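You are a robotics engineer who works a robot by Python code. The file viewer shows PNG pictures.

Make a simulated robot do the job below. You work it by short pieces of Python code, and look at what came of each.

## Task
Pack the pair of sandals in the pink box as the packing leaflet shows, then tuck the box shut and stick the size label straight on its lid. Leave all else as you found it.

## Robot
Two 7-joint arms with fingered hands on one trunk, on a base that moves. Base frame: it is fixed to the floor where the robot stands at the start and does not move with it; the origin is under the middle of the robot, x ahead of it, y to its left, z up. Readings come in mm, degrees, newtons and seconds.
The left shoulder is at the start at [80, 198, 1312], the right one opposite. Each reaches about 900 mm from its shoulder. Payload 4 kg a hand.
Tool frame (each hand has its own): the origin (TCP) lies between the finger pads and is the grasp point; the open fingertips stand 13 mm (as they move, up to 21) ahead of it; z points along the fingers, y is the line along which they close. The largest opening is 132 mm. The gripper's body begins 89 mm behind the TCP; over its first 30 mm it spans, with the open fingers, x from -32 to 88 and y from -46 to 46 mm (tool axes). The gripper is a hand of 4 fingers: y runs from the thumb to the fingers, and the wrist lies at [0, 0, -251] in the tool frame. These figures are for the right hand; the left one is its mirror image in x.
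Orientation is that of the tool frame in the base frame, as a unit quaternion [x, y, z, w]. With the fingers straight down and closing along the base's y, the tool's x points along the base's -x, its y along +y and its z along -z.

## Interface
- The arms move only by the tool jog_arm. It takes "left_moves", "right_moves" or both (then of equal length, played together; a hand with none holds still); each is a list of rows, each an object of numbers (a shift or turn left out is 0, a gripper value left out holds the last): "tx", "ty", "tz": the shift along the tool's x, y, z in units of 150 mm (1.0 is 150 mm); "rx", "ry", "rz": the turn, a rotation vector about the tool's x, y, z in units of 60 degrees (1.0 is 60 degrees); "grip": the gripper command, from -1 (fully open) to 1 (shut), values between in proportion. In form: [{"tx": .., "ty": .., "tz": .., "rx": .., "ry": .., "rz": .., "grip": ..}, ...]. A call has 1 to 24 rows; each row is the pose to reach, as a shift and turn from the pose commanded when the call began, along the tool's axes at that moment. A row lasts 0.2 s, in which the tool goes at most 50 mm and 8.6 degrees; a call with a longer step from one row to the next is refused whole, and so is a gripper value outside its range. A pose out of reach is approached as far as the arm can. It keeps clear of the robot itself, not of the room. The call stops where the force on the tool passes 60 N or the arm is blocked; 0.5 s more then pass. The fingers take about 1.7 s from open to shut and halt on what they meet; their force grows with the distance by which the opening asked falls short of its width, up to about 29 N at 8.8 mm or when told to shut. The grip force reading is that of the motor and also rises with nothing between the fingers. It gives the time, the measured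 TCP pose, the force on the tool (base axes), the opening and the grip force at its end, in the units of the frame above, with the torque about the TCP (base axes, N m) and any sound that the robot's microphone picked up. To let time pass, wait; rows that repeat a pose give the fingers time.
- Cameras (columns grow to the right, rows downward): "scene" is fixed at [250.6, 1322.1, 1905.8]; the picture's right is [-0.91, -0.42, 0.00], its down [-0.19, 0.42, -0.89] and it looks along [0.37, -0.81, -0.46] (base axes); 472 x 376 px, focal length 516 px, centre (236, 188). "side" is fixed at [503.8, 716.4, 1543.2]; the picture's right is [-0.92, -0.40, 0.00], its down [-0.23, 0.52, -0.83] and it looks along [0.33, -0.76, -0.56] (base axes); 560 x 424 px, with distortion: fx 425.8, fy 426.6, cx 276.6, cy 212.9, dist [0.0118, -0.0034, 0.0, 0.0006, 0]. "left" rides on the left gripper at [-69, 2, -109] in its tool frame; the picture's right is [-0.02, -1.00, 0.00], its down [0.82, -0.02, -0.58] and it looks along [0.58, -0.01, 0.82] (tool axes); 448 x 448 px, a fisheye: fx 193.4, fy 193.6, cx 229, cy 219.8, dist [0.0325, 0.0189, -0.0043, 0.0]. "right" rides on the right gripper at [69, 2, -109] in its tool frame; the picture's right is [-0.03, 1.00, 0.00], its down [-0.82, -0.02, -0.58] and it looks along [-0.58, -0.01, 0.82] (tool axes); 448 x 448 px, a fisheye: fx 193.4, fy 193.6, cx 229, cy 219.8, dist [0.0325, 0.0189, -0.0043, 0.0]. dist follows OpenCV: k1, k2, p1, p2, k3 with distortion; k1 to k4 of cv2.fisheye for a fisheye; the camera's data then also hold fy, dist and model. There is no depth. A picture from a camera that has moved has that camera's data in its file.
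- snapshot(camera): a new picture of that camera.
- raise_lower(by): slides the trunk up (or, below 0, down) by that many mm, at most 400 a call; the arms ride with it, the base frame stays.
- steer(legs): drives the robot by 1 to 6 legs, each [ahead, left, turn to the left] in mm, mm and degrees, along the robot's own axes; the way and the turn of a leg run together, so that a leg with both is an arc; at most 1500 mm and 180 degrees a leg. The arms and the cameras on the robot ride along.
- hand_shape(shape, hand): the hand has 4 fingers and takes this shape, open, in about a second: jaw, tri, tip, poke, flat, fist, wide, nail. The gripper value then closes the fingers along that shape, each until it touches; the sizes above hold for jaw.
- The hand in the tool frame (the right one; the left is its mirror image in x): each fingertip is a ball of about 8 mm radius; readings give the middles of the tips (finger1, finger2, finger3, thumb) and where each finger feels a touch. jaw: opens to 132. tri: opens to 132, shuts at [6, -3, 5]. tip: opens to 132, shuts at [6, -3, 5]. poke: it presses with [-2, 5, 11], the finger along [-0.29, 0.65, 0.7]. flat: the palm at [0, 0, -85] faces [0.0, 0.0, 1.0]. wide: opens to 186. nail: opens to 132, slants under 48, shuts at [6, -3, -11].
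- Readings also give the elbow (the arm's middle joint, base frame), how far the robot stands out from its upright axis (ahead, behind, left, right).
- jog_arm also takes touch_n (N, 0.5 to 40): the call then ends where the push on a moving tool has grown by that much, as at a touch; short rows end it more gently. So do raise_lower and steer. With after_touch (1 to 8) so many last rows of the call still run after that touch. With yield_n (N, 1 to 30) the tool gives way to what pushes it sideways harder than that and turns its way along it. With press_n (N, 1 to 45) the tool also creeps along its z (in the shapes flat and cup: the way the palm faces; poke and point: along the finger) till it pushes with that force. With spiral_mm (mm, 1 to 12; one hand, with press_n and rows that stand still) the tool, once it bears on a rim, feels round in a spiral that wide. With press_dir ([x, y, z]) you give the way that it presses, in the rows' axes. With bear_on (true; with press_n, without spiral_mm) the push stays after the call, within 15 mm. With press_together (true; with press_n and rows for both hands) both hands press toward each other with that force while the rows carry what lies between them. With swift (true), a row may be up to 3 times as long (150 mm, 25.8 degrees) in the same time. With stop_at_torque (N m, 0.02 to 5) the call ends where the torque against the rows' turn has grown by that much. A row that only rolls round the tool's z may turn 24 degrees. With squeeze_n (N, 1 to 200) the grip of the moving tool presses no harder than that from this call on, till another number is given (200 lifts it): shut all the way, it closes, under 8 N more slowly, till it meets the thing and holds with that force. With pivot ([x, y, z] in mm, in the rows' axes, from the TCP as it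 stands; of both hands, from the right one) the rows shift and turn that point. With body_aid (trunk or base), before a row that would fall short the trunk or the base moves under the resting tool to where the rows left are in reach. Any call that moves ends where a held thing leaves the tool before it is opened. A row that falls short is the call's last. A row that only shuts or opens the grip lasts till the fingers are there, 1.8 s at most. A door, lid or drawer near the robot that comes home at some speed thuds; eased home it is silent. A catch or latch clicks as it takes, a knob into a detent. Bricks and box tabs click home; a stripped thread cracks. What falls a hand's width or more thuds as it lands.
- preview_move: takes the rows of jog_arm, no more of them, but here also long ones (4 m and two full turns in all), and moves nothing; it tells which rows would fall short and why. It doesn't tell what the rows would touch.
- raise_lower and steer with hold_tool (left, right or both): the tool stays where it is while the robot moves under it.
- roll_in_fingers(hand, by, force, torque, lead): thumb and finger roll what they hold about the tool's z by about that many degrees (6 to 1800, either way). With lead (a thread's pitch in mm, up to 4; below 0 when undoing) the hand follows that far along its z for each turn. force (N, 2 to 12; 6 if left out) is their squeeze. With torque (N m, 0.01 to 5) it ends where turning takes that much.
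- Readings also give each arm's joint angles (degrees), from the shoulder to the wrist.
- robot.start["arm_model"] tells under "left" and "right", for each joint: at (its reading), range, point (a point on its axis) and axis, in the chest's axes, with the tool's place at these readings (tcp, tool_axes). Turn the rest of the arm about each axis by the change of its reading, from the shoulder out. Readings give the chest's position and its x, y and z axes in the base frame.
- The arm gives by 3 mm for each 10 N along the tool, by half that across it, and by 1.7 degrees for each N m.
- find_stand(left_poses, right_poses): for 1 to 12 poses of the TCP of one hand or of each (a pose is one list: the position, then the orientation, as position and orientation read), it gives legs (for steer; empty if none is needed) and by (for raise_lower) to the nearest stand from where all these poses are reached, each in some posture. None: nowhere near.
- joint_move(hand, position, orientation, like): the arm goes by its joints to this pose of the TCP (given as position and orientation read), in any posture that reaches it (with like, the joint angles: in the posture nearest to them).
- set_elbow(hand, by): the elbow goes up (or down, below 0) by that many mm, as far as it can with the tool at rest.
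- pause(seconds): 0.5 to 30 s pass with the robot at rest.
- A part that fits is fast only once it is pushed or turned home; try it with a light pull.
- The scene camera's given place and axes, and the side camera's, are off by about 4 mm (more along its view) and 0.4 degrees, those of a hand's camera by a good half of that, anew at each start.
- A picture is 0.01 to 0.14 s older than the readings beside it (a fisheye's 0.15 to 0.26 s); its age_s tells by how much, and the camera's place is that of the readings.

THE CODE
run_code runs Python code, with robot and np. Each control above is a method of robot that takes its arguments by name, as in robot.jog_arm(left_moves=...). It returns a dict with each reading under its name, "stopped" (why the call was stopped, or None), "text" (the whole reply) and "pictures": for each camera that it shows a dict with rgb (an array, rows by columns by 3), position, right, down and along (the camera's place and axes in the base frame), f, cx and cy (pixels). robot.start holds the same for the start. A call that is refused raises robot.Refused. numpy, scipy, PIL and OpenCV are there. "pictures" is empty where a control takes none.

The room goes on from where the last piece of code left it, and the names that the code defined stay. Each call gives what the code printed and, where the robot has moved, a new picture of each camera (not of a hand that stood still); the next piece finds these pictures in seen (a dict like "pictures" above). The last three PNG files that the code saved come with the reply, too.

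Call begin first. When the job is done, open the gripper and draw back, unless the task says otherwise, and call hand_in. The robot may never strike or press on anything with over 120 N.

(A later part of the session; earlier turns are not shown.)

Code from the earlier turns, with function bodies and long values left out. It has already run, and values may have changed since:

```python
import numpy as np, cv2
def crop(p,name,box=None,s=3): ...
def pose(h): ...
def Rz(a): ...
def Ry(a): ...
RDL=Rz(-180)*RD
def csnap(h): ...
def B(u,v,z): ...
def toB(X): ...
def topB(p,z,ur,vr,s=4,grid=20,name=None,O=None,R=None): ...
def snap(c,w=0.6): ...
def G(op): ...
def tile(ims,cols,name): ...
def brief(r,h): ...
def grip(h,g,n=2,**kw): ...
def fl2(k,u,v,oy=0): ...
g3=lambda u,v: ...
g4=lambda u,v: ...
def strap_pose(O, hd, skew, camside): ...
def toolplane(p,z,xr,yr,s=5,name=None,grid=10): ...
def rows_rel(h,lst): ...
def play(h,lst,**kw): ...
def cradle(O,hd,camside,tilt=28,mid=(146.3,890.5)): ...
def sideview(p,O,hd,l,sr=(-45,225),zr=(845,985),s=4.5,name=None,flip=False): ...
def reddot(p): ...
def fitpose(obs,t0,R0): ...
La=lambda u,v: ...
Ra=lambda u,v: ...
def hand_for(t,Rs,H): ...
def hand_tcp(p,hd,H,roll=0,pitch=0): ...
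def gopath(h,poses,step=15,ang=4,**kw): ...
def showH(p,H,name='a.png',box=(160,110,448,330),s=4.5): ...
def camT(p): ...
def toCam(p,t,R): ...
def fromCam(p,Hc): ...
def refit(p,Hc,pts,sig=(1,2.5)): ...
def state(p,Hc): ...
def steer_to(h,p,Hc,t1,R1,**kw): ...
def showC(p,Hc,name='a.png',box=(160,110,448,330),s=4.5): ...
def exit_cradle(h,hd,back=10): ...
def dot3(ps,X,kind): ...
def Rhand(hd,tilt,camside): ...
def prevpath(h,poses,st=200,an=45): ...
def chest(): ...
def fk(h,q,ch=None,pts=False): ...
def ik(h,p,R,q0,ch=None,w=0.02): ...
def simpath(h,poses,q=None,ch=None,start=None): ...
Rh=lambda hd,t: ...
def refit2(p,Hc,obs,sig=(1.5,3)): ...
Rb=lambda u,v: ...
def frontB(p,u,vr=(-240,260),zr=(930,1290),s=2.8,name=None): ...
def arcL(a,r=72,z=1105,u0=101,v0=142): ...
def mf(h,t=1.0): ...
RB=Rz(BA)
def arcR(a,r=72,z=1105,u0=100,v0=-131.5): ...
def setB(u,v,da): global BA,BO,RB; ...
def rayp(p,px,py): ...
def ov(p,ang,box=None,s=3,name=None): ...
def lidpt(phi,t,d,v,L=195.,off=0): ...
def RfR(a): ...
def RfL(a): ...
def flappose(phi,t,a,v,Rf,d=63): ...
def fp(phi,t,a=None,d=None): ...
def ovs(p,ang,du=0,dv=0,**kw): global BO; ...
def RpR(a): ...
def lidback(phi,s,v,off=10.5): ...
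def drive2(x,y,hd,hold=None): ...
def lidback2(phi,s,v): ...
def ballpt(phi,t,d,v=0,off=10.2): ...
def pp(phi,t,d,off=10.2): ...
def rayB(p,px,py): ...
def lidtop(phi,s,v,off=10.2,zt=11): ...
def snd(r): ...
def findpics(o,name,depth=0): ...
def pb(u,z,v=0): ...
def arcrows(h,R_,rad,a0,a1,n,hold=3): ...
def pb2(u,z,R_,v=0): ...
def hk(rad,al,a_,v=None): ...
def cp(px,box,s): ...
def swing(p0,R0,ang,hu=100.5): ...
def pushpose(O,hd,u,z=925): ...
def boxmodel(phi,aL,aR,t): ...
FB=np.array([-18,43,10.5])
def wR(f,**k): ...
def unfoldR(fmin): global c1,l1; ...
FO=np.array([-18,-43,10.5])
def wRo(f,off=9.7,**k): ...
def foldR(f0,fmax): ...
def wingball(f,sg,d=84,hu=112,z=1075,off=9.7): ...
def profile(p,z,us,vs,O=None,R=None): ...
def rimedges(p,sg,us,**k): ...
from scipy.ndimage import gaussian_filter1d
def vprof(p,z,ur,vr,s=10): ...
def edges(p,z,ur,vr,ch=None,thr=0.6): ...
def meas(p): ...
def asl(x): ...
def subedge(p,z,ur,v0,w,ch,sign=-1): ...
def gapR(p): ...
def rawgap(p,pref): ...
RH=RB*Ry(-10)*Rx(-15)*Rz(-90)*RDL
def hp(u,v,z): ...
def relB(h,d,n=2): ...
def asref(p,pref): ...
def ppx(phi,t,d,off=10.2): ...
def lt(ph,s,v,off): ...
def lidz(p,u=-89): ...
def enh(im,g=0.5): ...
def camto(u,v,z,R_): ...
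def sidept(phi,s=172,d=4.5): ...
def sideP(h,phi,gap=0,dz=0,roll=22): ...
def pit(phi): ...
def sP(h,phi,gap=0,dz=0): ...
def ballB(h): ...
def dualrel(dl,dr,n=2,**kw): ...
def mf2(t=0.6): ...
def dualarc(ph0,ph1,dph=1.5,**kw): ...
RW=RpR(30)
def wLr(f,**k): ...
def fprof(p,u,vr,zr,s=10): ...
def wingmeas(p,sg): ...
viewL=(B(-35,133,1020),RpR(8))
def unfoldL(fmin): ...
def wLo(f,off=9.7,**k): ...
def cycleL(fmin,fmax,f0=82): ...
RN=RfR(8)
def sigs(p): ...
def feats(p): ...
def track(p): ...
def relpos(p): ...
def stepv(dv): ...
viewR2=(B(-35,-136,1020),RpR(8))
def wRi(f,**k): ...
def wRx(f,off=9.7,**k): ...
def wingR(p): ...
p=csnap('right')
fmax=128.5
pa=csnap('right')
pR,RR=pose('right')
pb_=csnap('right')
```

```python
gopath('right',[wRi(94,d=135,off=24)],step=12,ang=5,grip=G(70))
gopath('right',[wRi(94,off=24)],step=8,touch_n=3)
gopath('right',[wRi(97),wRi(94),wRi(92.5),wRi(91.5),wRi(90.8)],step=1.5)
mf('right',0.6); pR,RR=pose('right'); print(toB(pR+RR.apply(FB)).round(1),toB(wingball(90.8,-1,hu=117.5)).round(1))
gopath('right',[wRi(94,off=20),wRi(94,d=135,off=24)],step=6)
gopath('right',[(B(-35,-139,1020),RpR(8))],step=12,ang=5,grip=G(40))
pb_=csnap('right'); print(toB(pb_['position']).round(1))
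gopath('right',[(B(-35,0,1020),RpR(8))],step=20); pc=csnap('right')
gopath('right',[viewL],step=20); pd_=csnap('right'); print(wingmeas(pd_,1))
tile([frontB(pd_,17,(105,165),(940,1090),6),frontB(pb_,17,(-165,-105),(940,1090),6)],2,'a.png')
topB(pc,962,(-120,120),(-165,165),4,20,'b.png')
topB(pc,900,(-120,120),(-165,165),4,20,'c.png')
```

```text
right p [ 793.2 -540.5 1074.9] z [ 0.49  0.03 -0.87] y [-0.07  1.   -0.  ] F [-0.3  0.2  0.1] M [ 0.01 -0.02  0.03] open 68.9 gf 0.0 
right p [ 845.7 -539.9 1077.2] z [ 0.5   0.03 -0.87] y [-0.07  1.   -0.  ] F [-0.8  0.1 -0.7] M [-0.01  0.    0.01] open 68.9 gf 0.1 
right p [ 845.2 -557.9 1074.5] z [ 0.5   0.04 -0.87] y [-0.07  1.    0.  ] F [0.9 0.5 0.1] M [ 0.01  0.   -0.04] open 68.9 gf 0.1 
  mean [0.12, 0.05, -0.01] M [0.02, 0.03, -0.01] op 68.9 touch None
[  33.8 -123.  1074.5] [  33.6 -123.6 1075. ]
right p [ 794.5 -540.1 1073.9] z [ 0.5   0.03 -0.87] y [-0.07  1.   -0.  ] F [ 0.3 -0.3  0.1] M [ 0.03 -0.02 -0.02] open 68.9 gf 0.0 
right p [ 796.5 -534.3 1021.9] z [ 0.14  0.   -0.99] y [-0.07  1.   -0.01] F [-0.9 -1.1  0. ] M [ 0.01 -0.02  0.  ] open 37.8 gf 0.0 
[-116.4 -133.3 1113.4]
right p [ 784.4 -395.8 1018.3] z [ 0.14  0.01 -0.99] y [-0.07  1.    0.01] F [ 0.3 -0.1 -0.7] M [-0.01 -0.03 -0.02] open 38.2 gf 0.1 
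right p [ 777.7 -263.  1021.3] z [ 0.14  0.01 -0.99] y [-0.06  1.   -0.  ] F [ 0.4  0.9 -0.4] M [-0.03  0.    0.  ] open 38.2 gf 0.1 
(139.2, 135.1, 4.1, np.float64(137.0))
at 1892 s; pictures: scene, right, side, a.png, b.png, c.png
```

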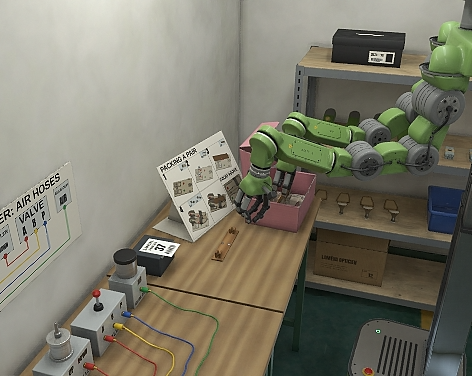

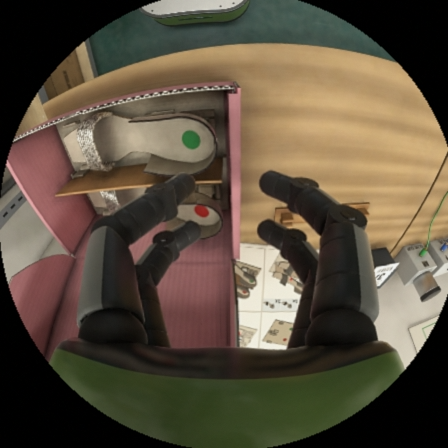

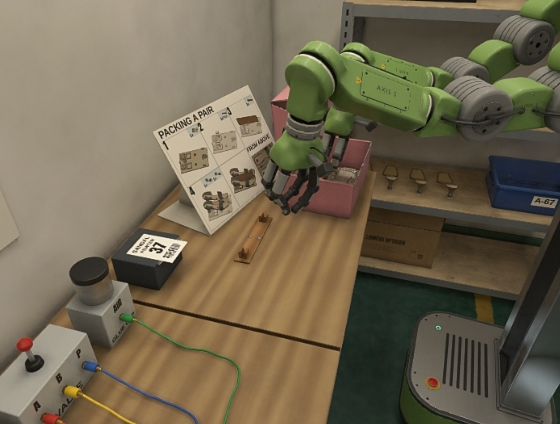

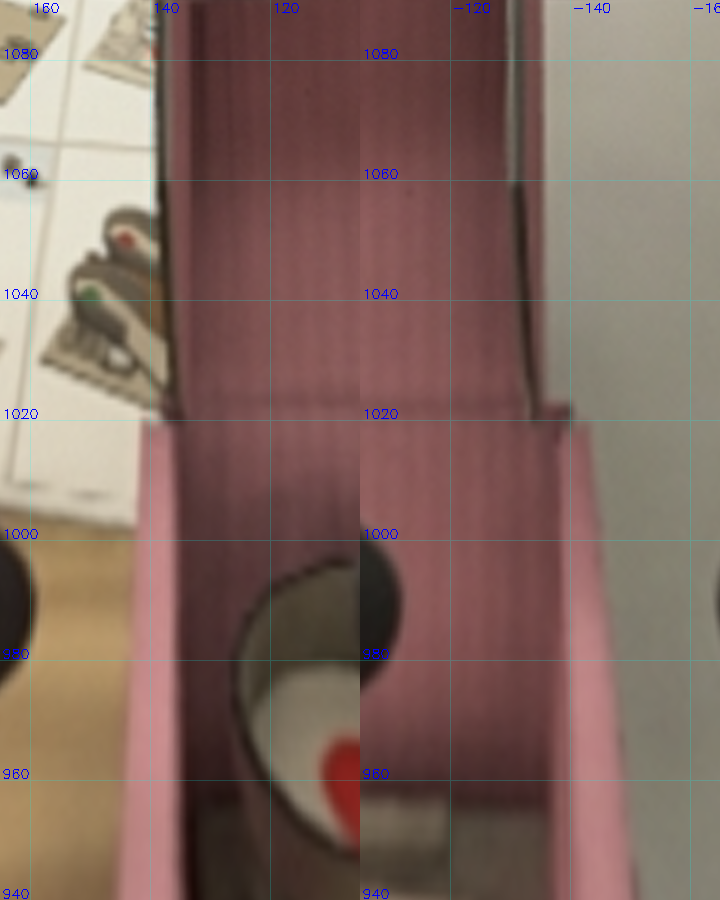

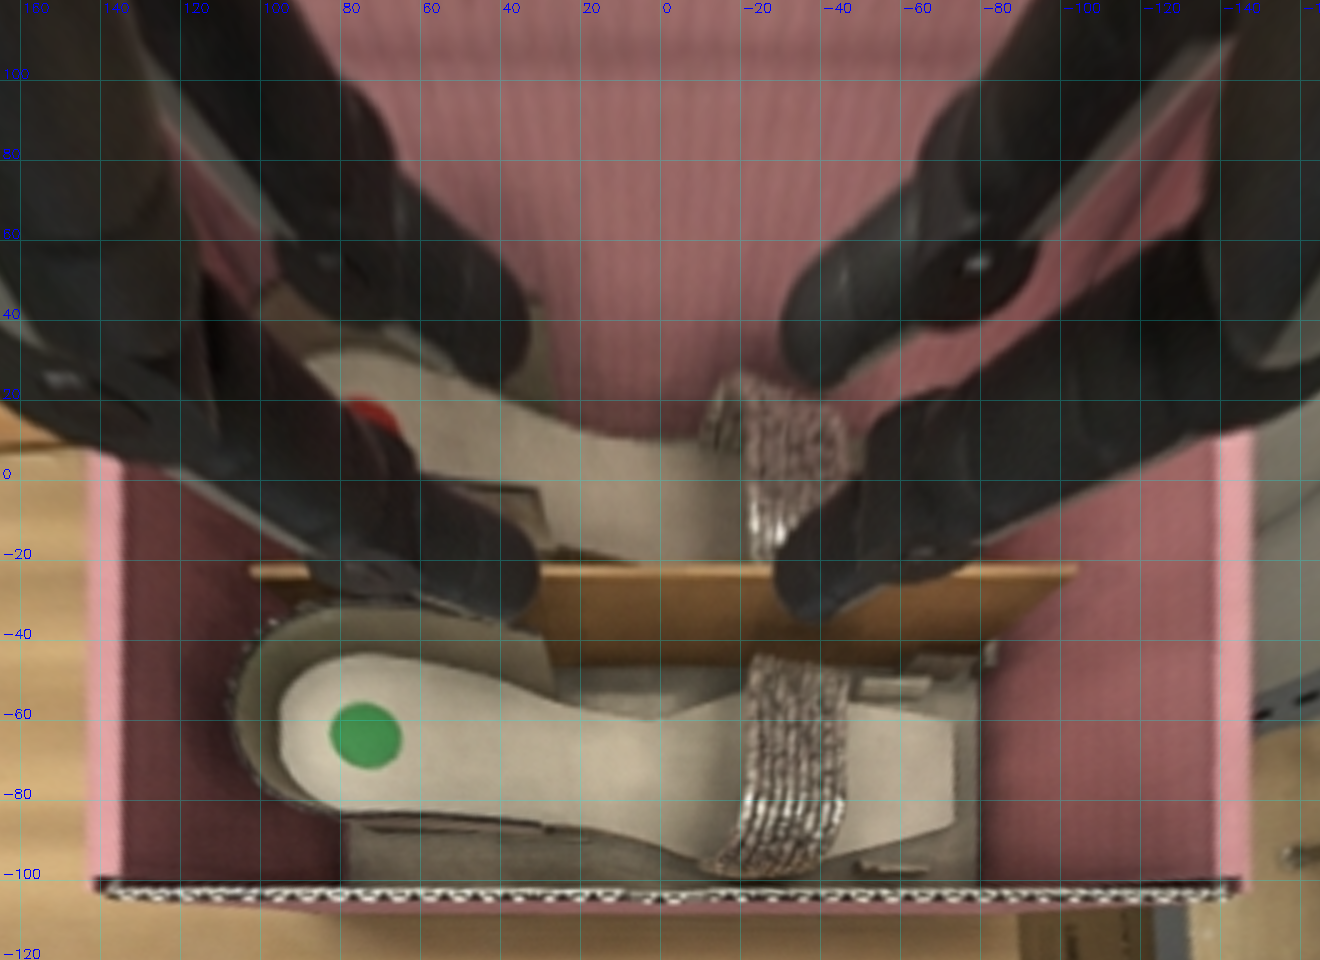

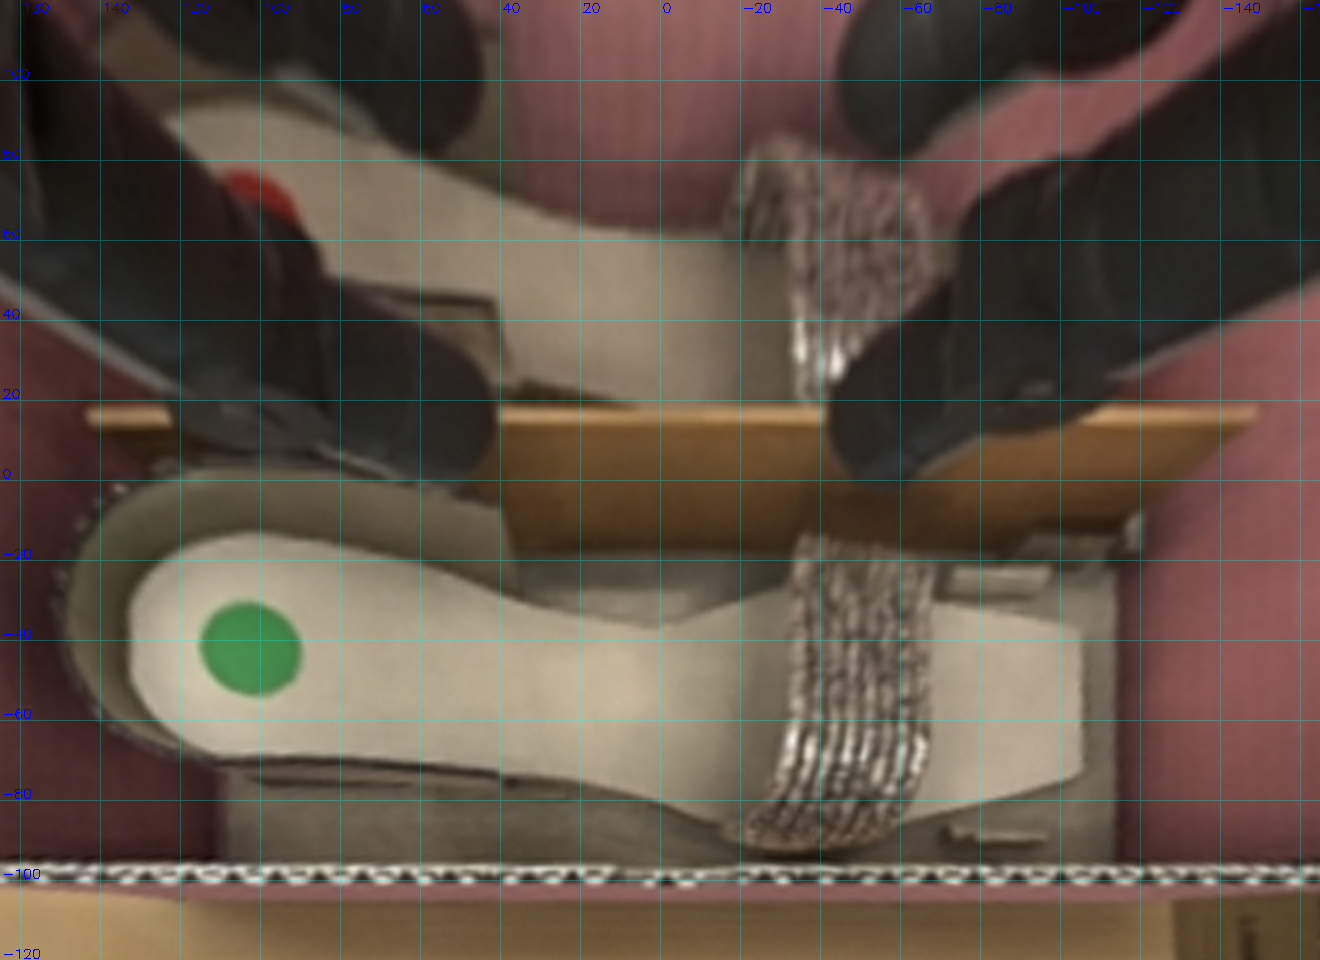

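```python
setB(-0.5,-2.5,0)
RP=RpR(25); RDLb=RB*RDL
gopath('right',[(B(-60,0,1040),RpR(12)),(B(-150,20,1055),RP)],step=20,grip=G(56))
gopath('left',[(B(-30,520,1150),RDLb)],step=25,ang=6,grip=G(70))
drive2(256,-421,-12)
print(toB(pose('right')[0]),toB(pose('left')[0]))
pathL=[(B(100,300,1140),RDLb),(B(170,260,1137),RDLb),(B(170,15,1135),RDLb)]
prevpath('left',pathL)
prevpath('right',[(B(-190,-20,1030),RP)])
```

```text
box [ 820.31 -395.73    0.  ] 4.000000000000001
right p [ 668.4 -387.  1055.3] z [ 0.42  0.03 -0.91] y [-0.07  1.   -0.  ] F [ 0.9  0.8 -0.5] M [-0.03  0.02  0.  ] open 55.4 gf 0.1 
left p [ 754.1  121.9 1150.4] z [ 0.  0. -1.] y [ 0.08 -1.    0.  ] F [-0.1  0.6 -0.3] M [0.04 0.   0.02] open 69.1 gf 0.1 
drive None [ 259.6 -426.   -11.7] [ 263.  -422.2 1431.2]
[-135.    -92.68 1055.1 ] [ 102.68  364.75 1148.9 ]
[1, 2, 4] every row is in reach
[1] every row is in reach
at 1899 s; pictures: scene, right, left, side
```

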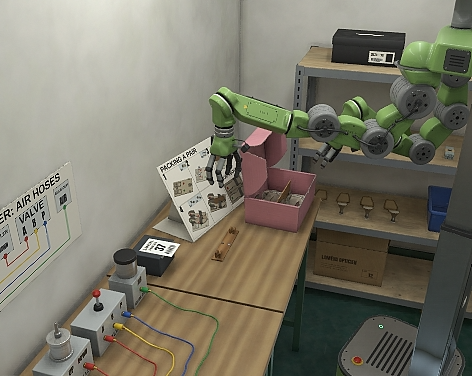

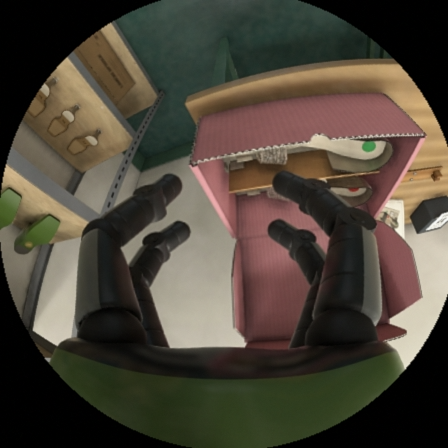

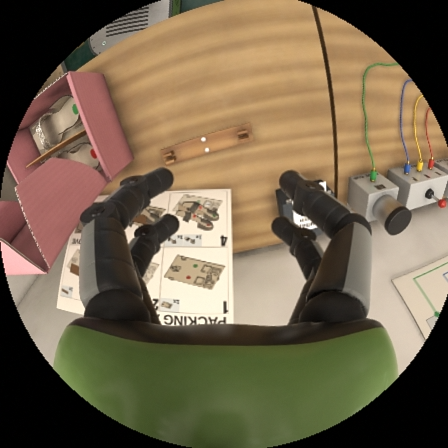

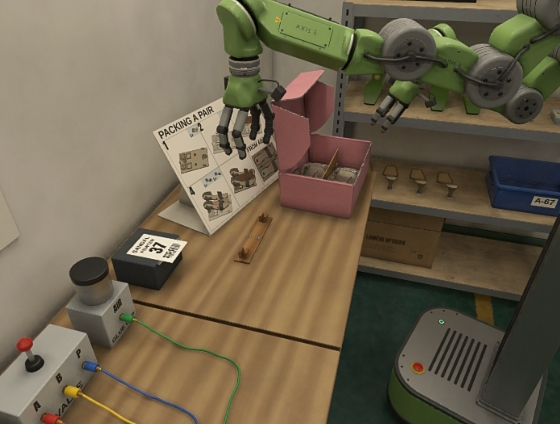

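```python
gopath('right',[(B(-190,-20,1030),RP)],step=20)
gopath('left',pathL[:2],step=20,ang=5)
gopath('left',pathL[2:],step=15)
r=gopath('left',[(lidback(ph,170,10),RDLb) for ph in (-10,-4,3,9,15,22,29,35)],step=5,touch_n=2.6)
mf('left',0.6)
HU=104.5
pr=csnap('right'); ov(pr,(35,88,93,77),None,2.4,'a.png')
crop(snap('side',0),'b.png',(240,50,420,240),5)
```

```text
right p [ 630.2 -428.8 1033.1] z [ 0.42  0.02 -0.91] y [-0.07  1.   -0.01] F [ 0.3 -0.1  1.2] M [-0.02  0.   -0.02] open 55.4 gf 0.0 
left p [ 972.6 -126.1 1136.6] z [ 0.    0.01 -1.  ] y [ 0.07 -1.   -0.01] F [ 0.  -0.4  0.5] M [-0.01  0.    0.  ] open 69.1 gf 0.0 
left p [ 987.7 -369.  1137.2] z [-0. -0. -1.] y [ 0.06 -1.    0.  ] F [ 0.3  0.6 -0.5] M [0.01 0.02 0.02] open 69.1 gf 0.0 
left p [ 848.1 -383.3 1112.7] z [ 0. -0. -1.] y [ 0.07 -1.    0.  ] F [-0.1 -0.1 -0.1] M [-0.01 -0.01  0.01] open 70.0 gf 0.1 
    touch [[-23.2, 43.7, 15.3], None, None, None]
  mean [0.79, 0.28, 0.37] M [0.0, 0.01, 0.04] op 70.2 touch [[-23.4, 44.8, 14.1], None, None, None]
at 1917 s; pictures: scene, right, left, side, a.png, b.png
```

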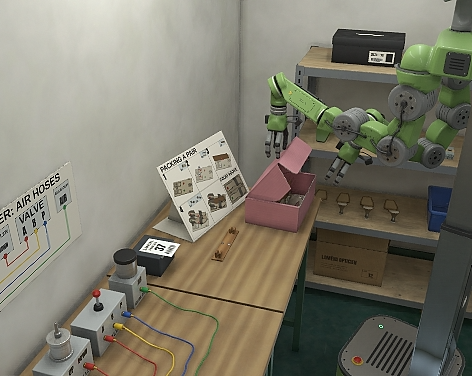

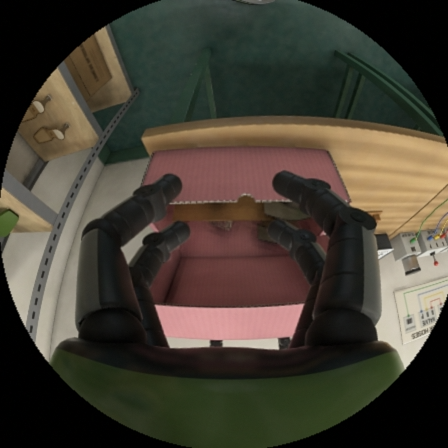

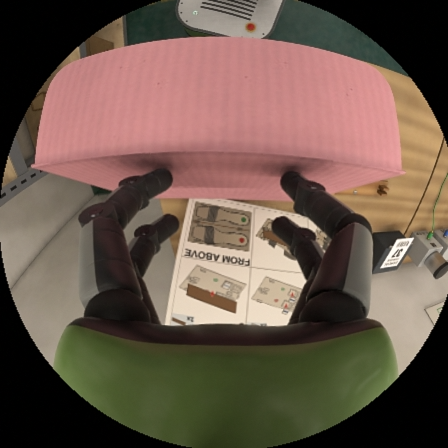

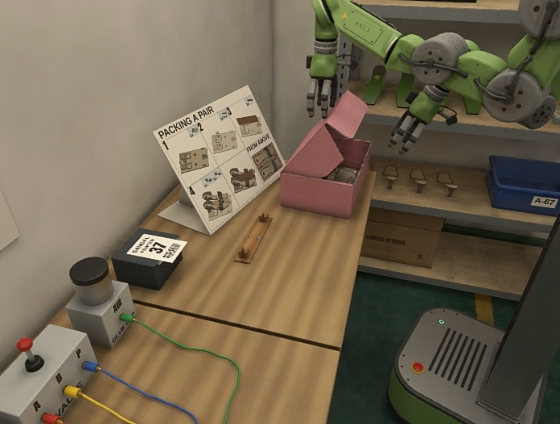

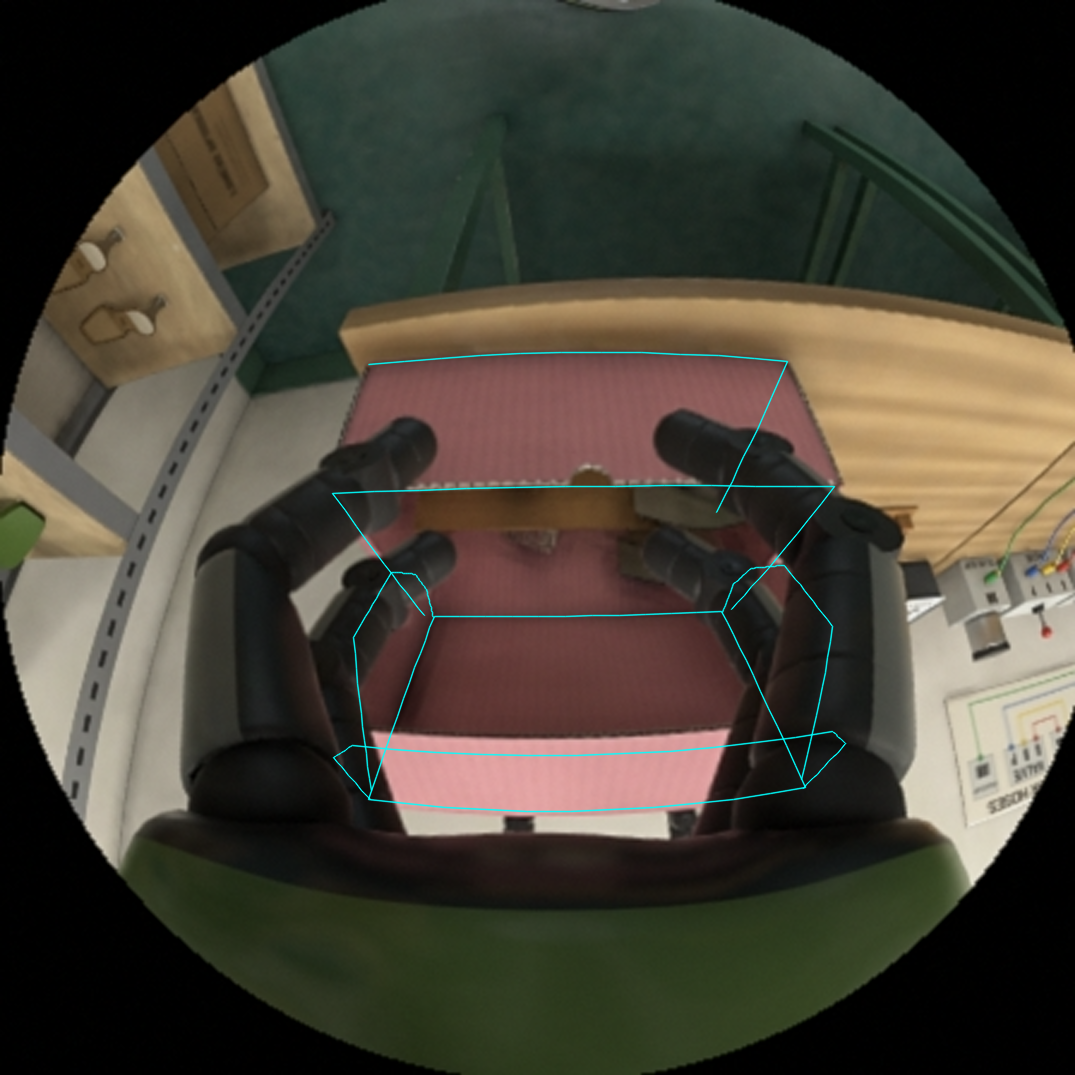

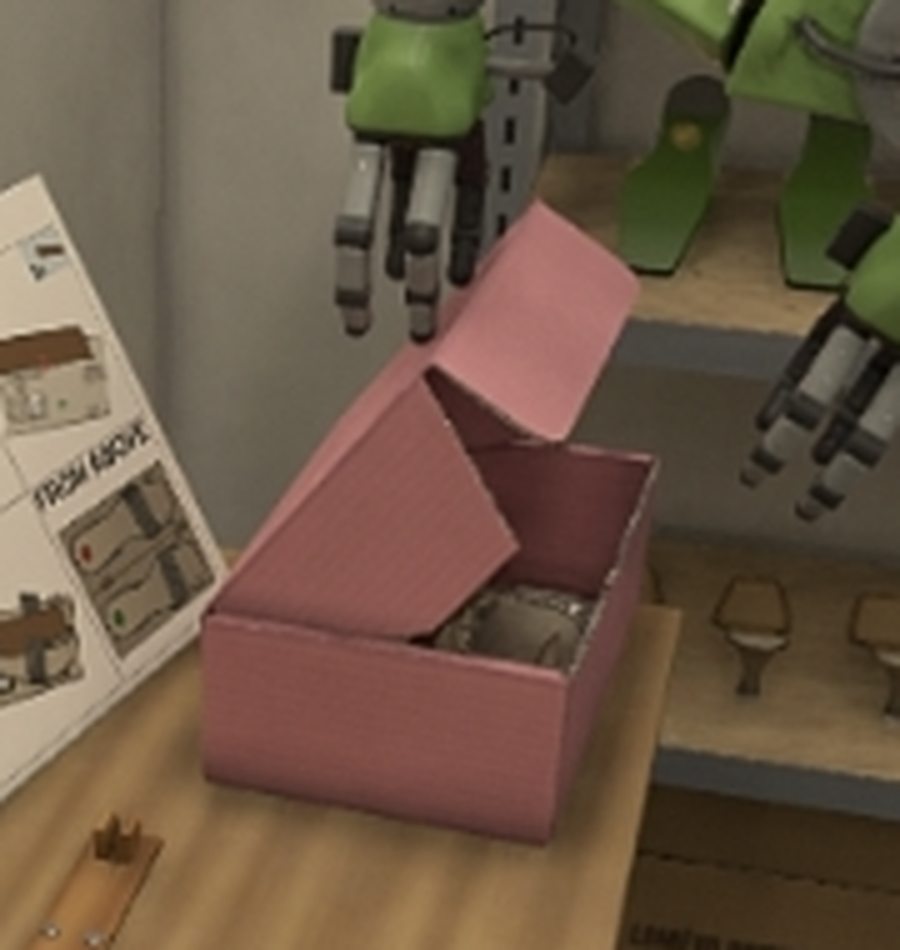

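```python
r=gopath('left',[(lidback2(ph,168,10),RDLb) for ph in (38,42,46,50)],step=4,touch_n=2.5)
mf('left',0.6)
for ph in (53,56,59,62):
    r=gopath('left',[(lidback2(ph,168,10),RDLb)],step=2,touch_n=2.2,q=True)
    r2=mf('left',0.6)
    if r['stopped'] or np.linalg.norm(r2['left_mean force'])>2.2: break
print(ph)
crop(snap('side',0),'b.png',(240,50,420,240),5)
```

```text
left p [ 813.3 -386.3 1082.4] z [-0.  0. -1.] y [ 0.08 -1.   -0.  ] F [ 0.2 -0.2  0.2] M [-0.02  0.    0.02] open 70.0 gf 0.1 
    touch [[-23.2, 44.0, 15.3], None, None, None]
  mean [0.65, 0.14, 0.5] M [-0.07, 0.04, 0.02] op 69.7 touch [[-23.4, 45.6, 13.6], None, None, None]
  mean [0.07, 0.43, 1.34] M [-0.06, -0.03, 0.04] op 69.8 touch [[-22.5, 43.7, 15.3], None, None, None]
  mean [0.17, -0.29, 0.51] M [-0.04, -0.01, 0.03] op 70.1 touch [[-23.2, 44.6, 14.0], None, None, None]
  mean [0.44, 0.31, 0.49] M [-0.01, -0.04, 0.0] op 70.4 touch [[-23.2, 45.1, 13.4], None, None, None]
  mean [0.24, 0.12, 0.62] M [-0.07, 0.02, -0.01] op 70.0 touch [[-23.6, 45.9, 14.8], None, None, None]
62
at 1929 s; pictures: scene, left, side, b.png
```

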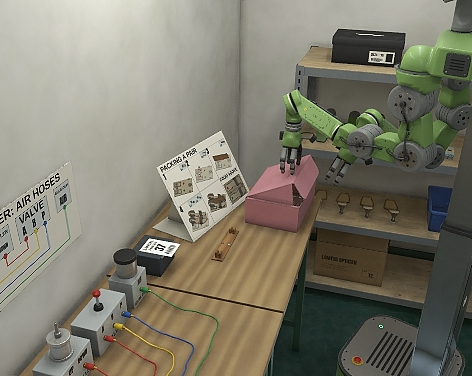

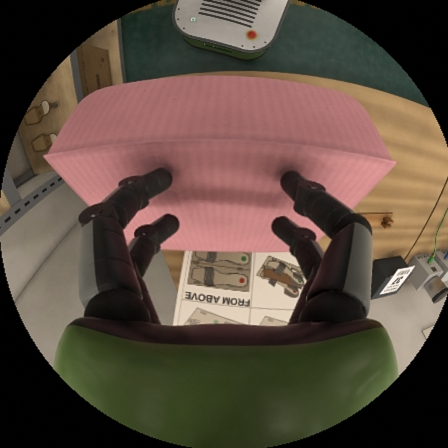

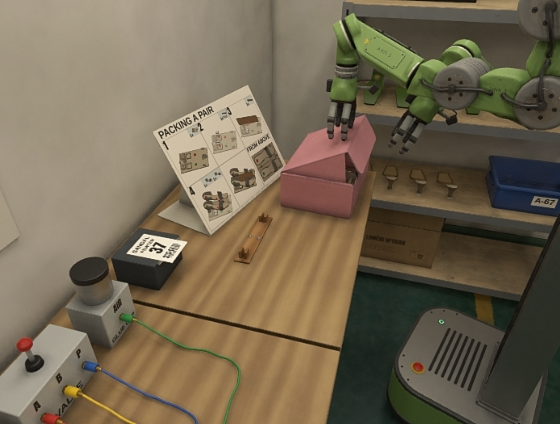

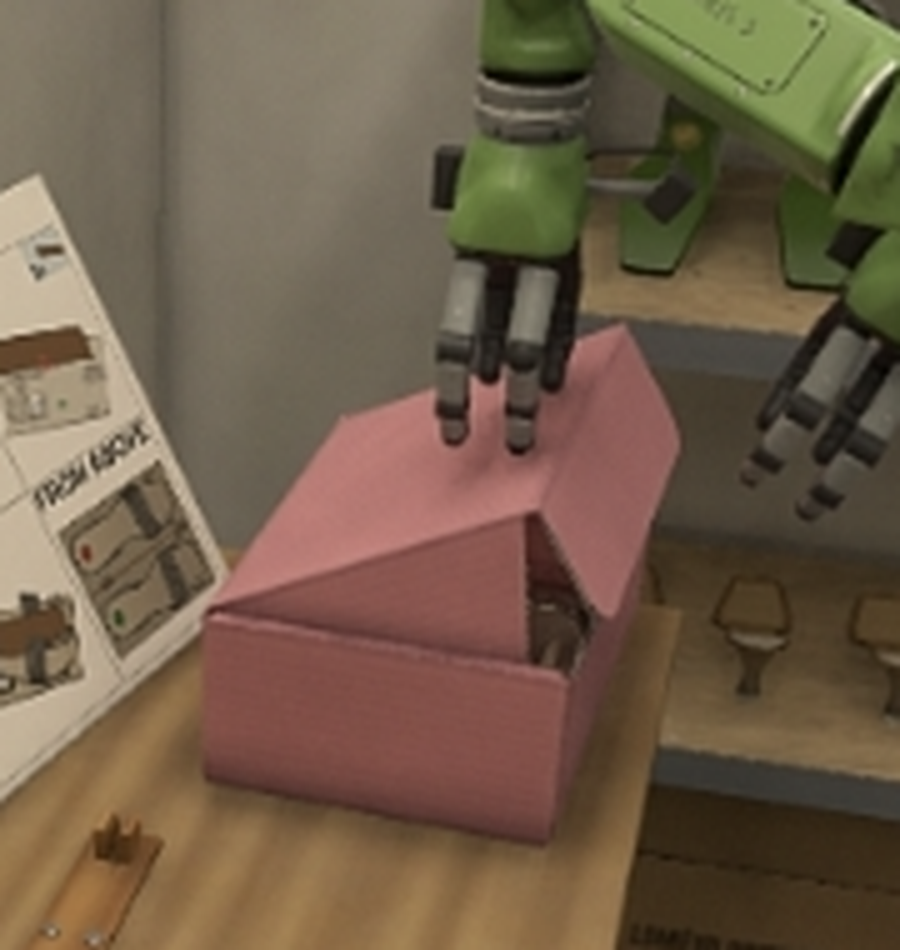

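```python
r=gopath('left',[(lidback2(ph,168,10),RDLb) for ph in (66,70,73,76)],step=3,touch_n=2.5)
mf('left',0.6)
gopath('left',[(lidback2(ph,168,10),RDLb) for ph in (71,66,60,54,48,42)],step=6)
pr=csnap('right'); ov(pr,(61,88,93,82),None,2.4,'a.png')
crop(snap('side',0),'b.png',(260,80,420,240),6)
```

```text
left p [ 775.4 -387.9 1018.4] z [-0. -0. -1.] y [ 0.07 -1.    0.  ] F [-0.8  0.7  1.1] M [-0.07  0.03 -0.01] open 70.0 gf 0.2 
    touch [[-23.1, 45.3, 14.1], None, None, None]
  mean [0.43, 0.22, 0.77] M [-0.02, 0.01, 0.01] op 70.0 touch [[-22.9, 45.4, 14.3], None, None, None]
left p [ 830.4 -384.9 1098.1] z [-0. -0. -1.] y [ 0.07 -1.   -0.  ] F [-1.  -0.2  0. ] M [-0.02 -0.01 -0.01] open 69.9 gf 0.0
at 1937 s; pictures: scene, left, side, a.png, b.png
```

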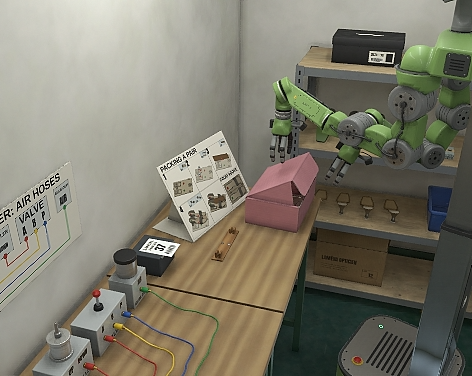

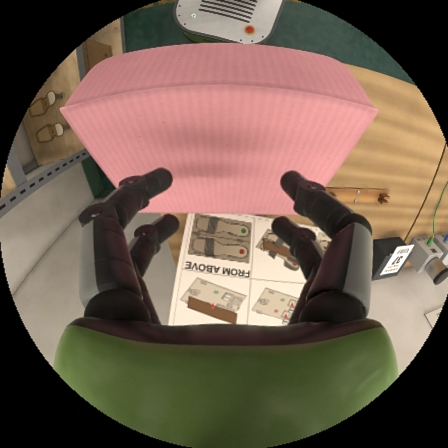

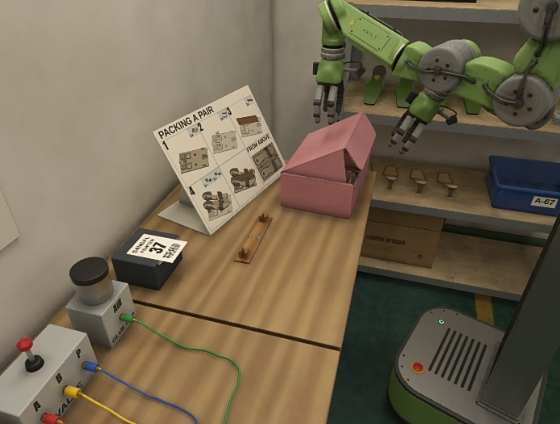

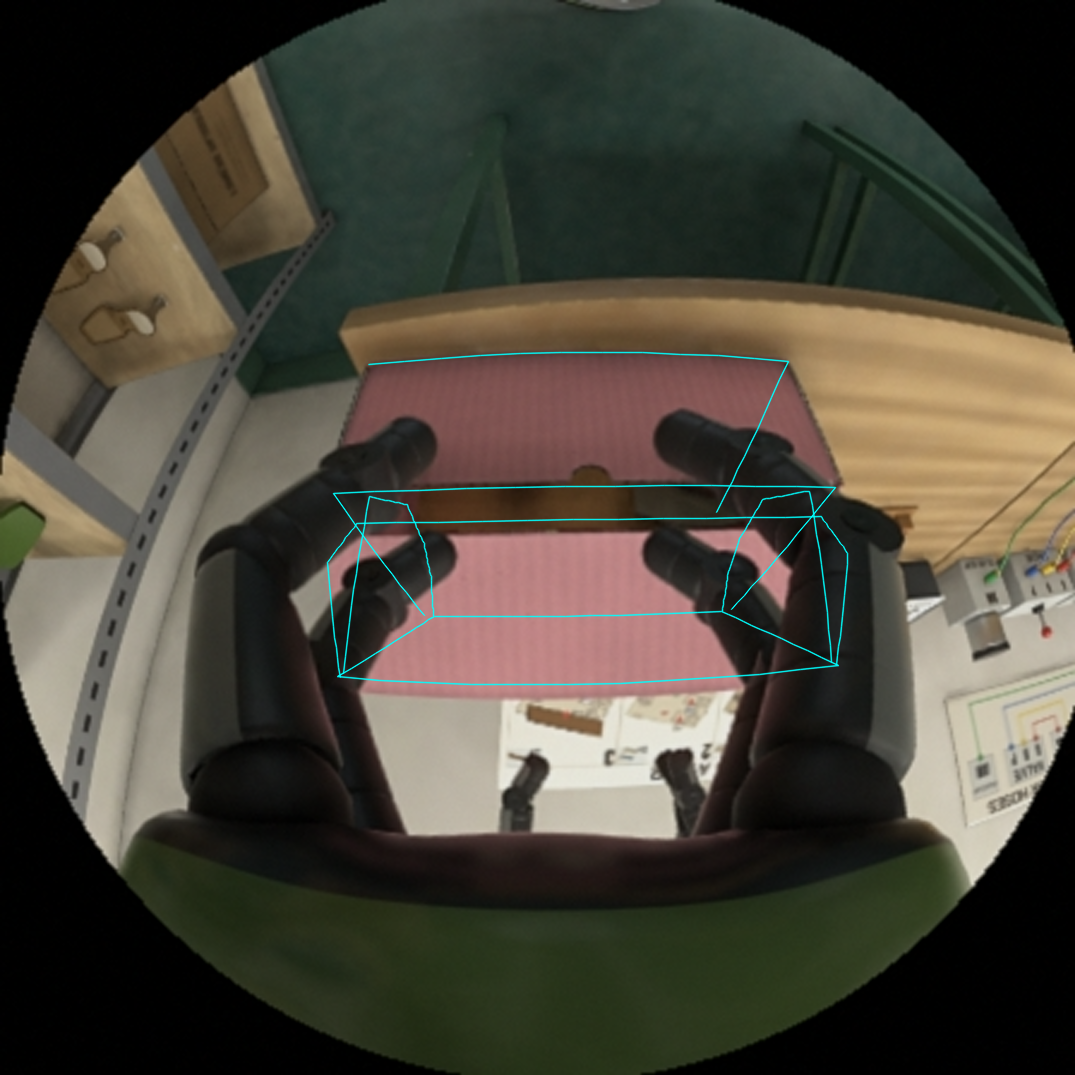

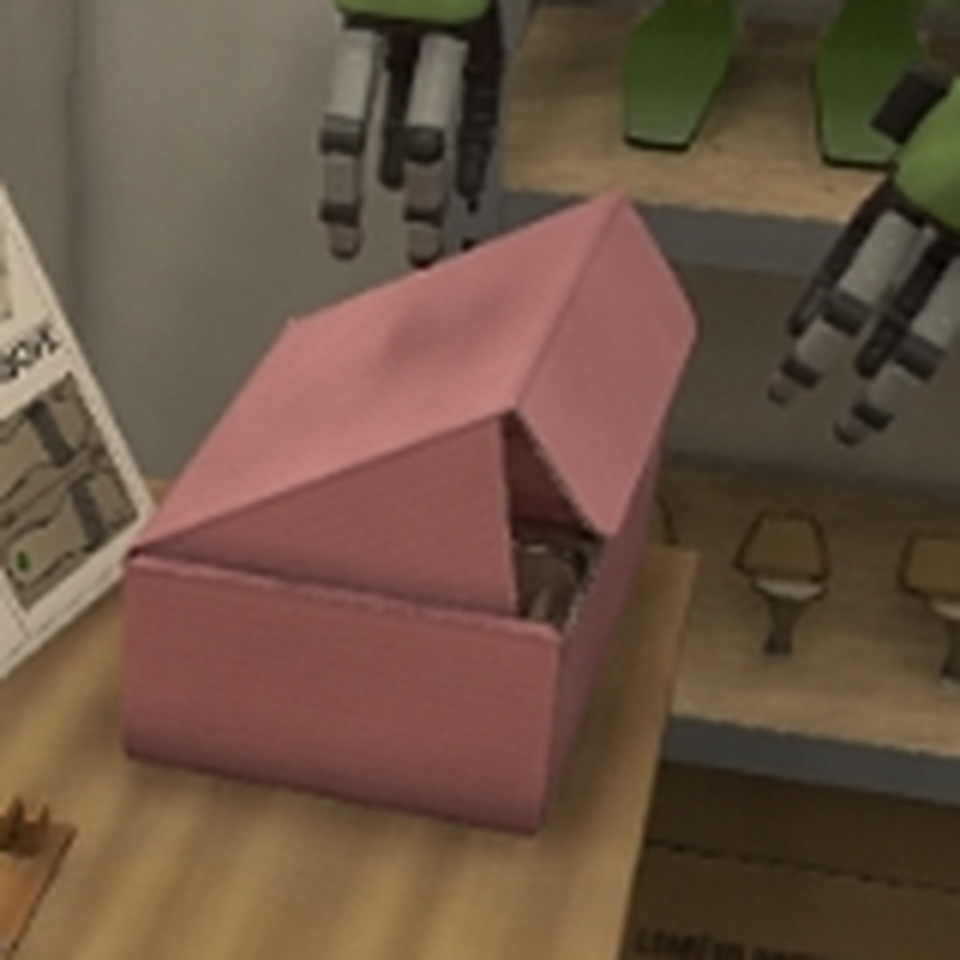

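```python
pathB=[(B(90,8,1090),RDLb),(B(147,5,1020),RDLb),(B(147,5,939),RDLb)]
gopath('left',pathB[:2],step=15,grip=G(110))
gopath('left',pathB[2:],step=8,touch_n=3)
gopath('left',[(B(136,5,939),RDLb)],step=3,touch_n=2)
for k in range(8):
    relB('left',[-1.0,0,0]); r=mf('left',0.6)
    if r.get('left_touch') or r['left_mean force'][0]>1.0: break
print(toB(pose('left')[0]))
gopath('right',[ppx(59.5,84,55,30)],step=10)
gopath('right',[ppx(59.5,84,55,14)],step=4,touch_n=2)
pr=csnap('right'); HU=103; ov(pr,(59.5,88,93,84),None,2.4,'a.png')
```

```text
left p [ 966.3 -379.7 1019.4] z [-0.  0. -1.] y [ 0.07 -1.   -0.  ] F [ 0.2  0.3 -0.9] M [-0.01 -0.01 -0.01] open 109.7 gf 0.1 
left p [ 967.4 -381.4  939.5] z [ 0. -0. -1.] y [ 0.06 -1.    0.  ] F [0.2 1.  0. ] M [0.01 0.02 0.03] open 109.7 gf 0.0 
left p [ 954.8 -381.4  939.4] z [-0.  0. -1.] y [ 0.07 -1.   -0.  ] F [-0.5  0.5  0. ] M [-0.01  0.04  0.  ] open 109.7 gf 0.1 
  mean [-0.08, 0.27, 0.05] M [0.0, -0.01, 0.04] op 109.7 touch None
  mean [0.26, -0.11, -0.15] M [0.03, 0.0, -0.01] op 109.7 touch None
  mean [1.5, 0.5, -0.3] M [-0.01, 0.02, -0.05] op 109.7 touch [[-26.9, 66.1, -19.6], None, None, [-26.3, -64.5, -18.0]]
[132.49   5.4  940.6 ]
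right p [ 678.7 -405.3 1031.4] z [ 0.42  0.04 -0.91] y [-0.07  1.    0.01] F [ 0.2 -0.2  0.5] M [ 0.    0.01 -0.01] open 55.4 gf 0.0 
right p [ 692.3 -405.7 1023.1] z [ 0.42  0.03 -0.9 ] y [-0.07  1.   -0.  ] F [0.1 0.8 1.1] M [0.   0.04 0.  ] open 55.4 gf 0.2
at 1954 s; pictures: scene, right, left, side, a.png
```

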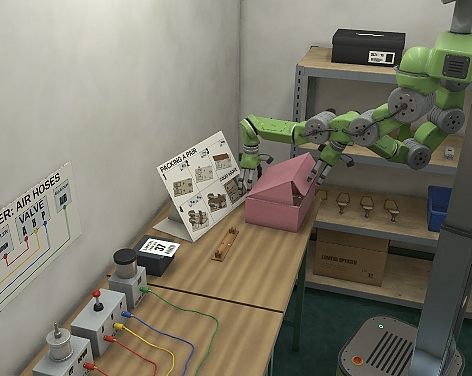

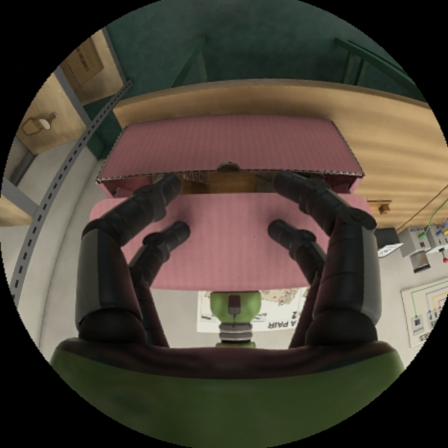

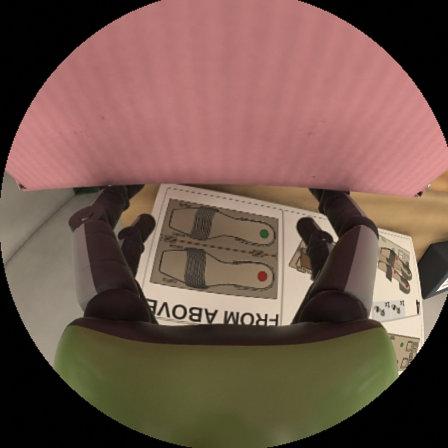

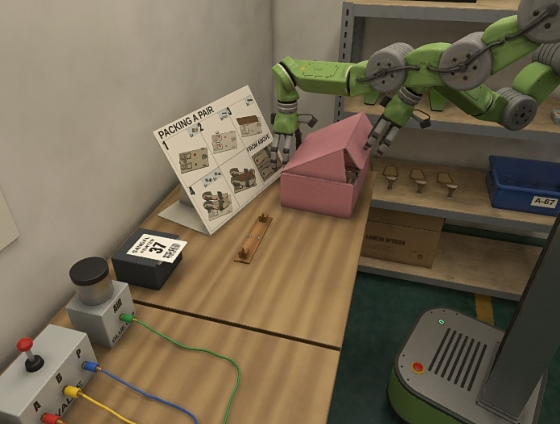

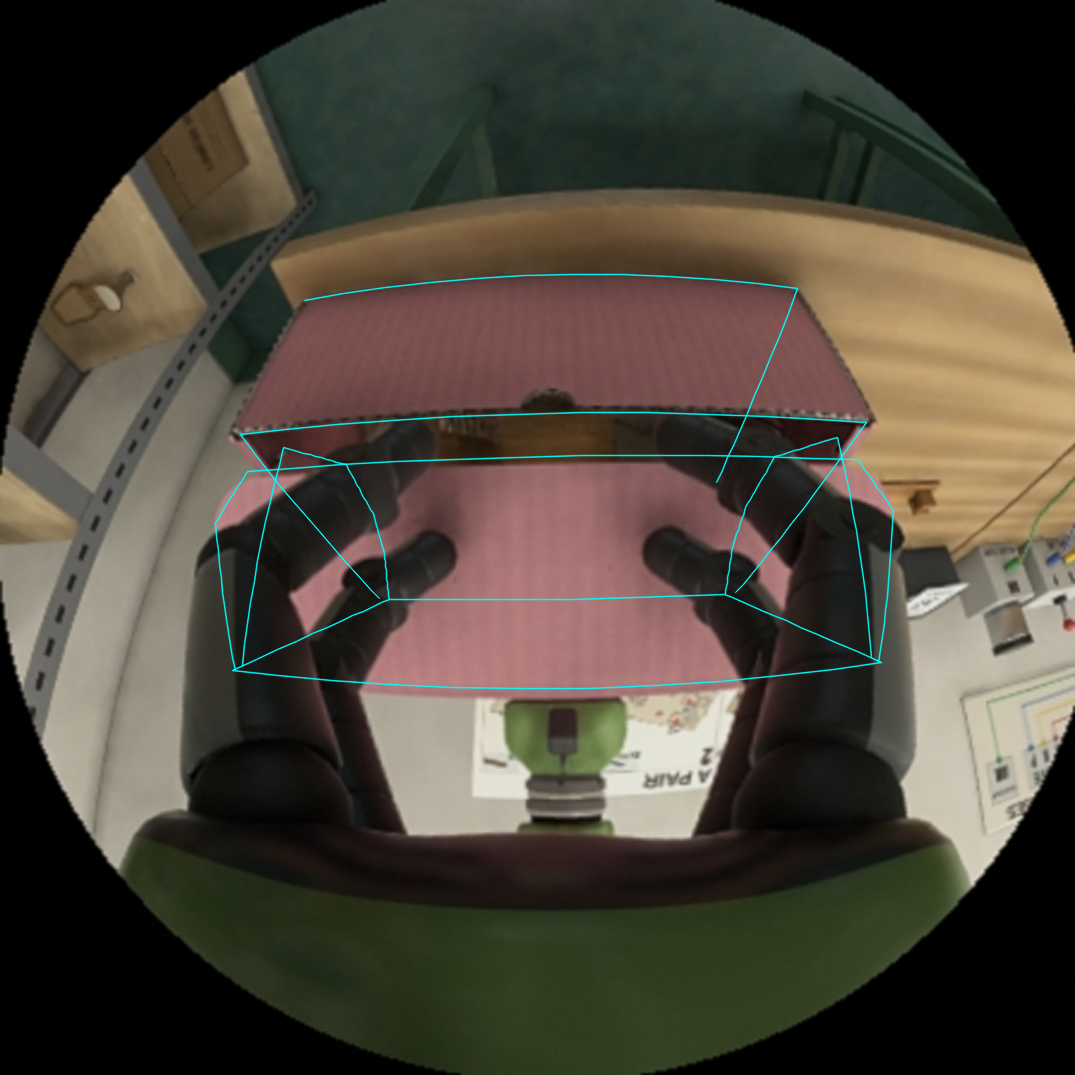

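```python
DU=5.0; HU=104.5
gopath('right',[ppx(59.2,85,54.6),ppx(60,92,53.4),ppx(61,97,52.5),ppx(62,102,51.5)],step=2.5,touch_n=4.5)
mf('right',0.6)
crop(snap('side',0),'b.png',(260,80,420,240),6)
pr=csnap('right'); ov(pr,(62.5,88,93,102),None,2.4,'c.png')
```

```text
right p [ 708.7 -402.1 1001.9] z [ 0.42  0.03 -0.91] y [-0.06  1.    0.  ] F [-2.8  0.   0.4] M [ 0.   -0.02  0.08] open 55.4 gf 0.1 
    touch [None, [-23.4, 36.0, 15.2], [-23.0, -37.2, 14.6], None]
  mean [-2.33, -0.5, 1.08] M [0.05, 0.05, 0.07] op 55.6 touch [None, [-23.7, 36.1, 14.1], None, None]
at 1959 s; pictures: scene, right, side, b.png, c.png
```

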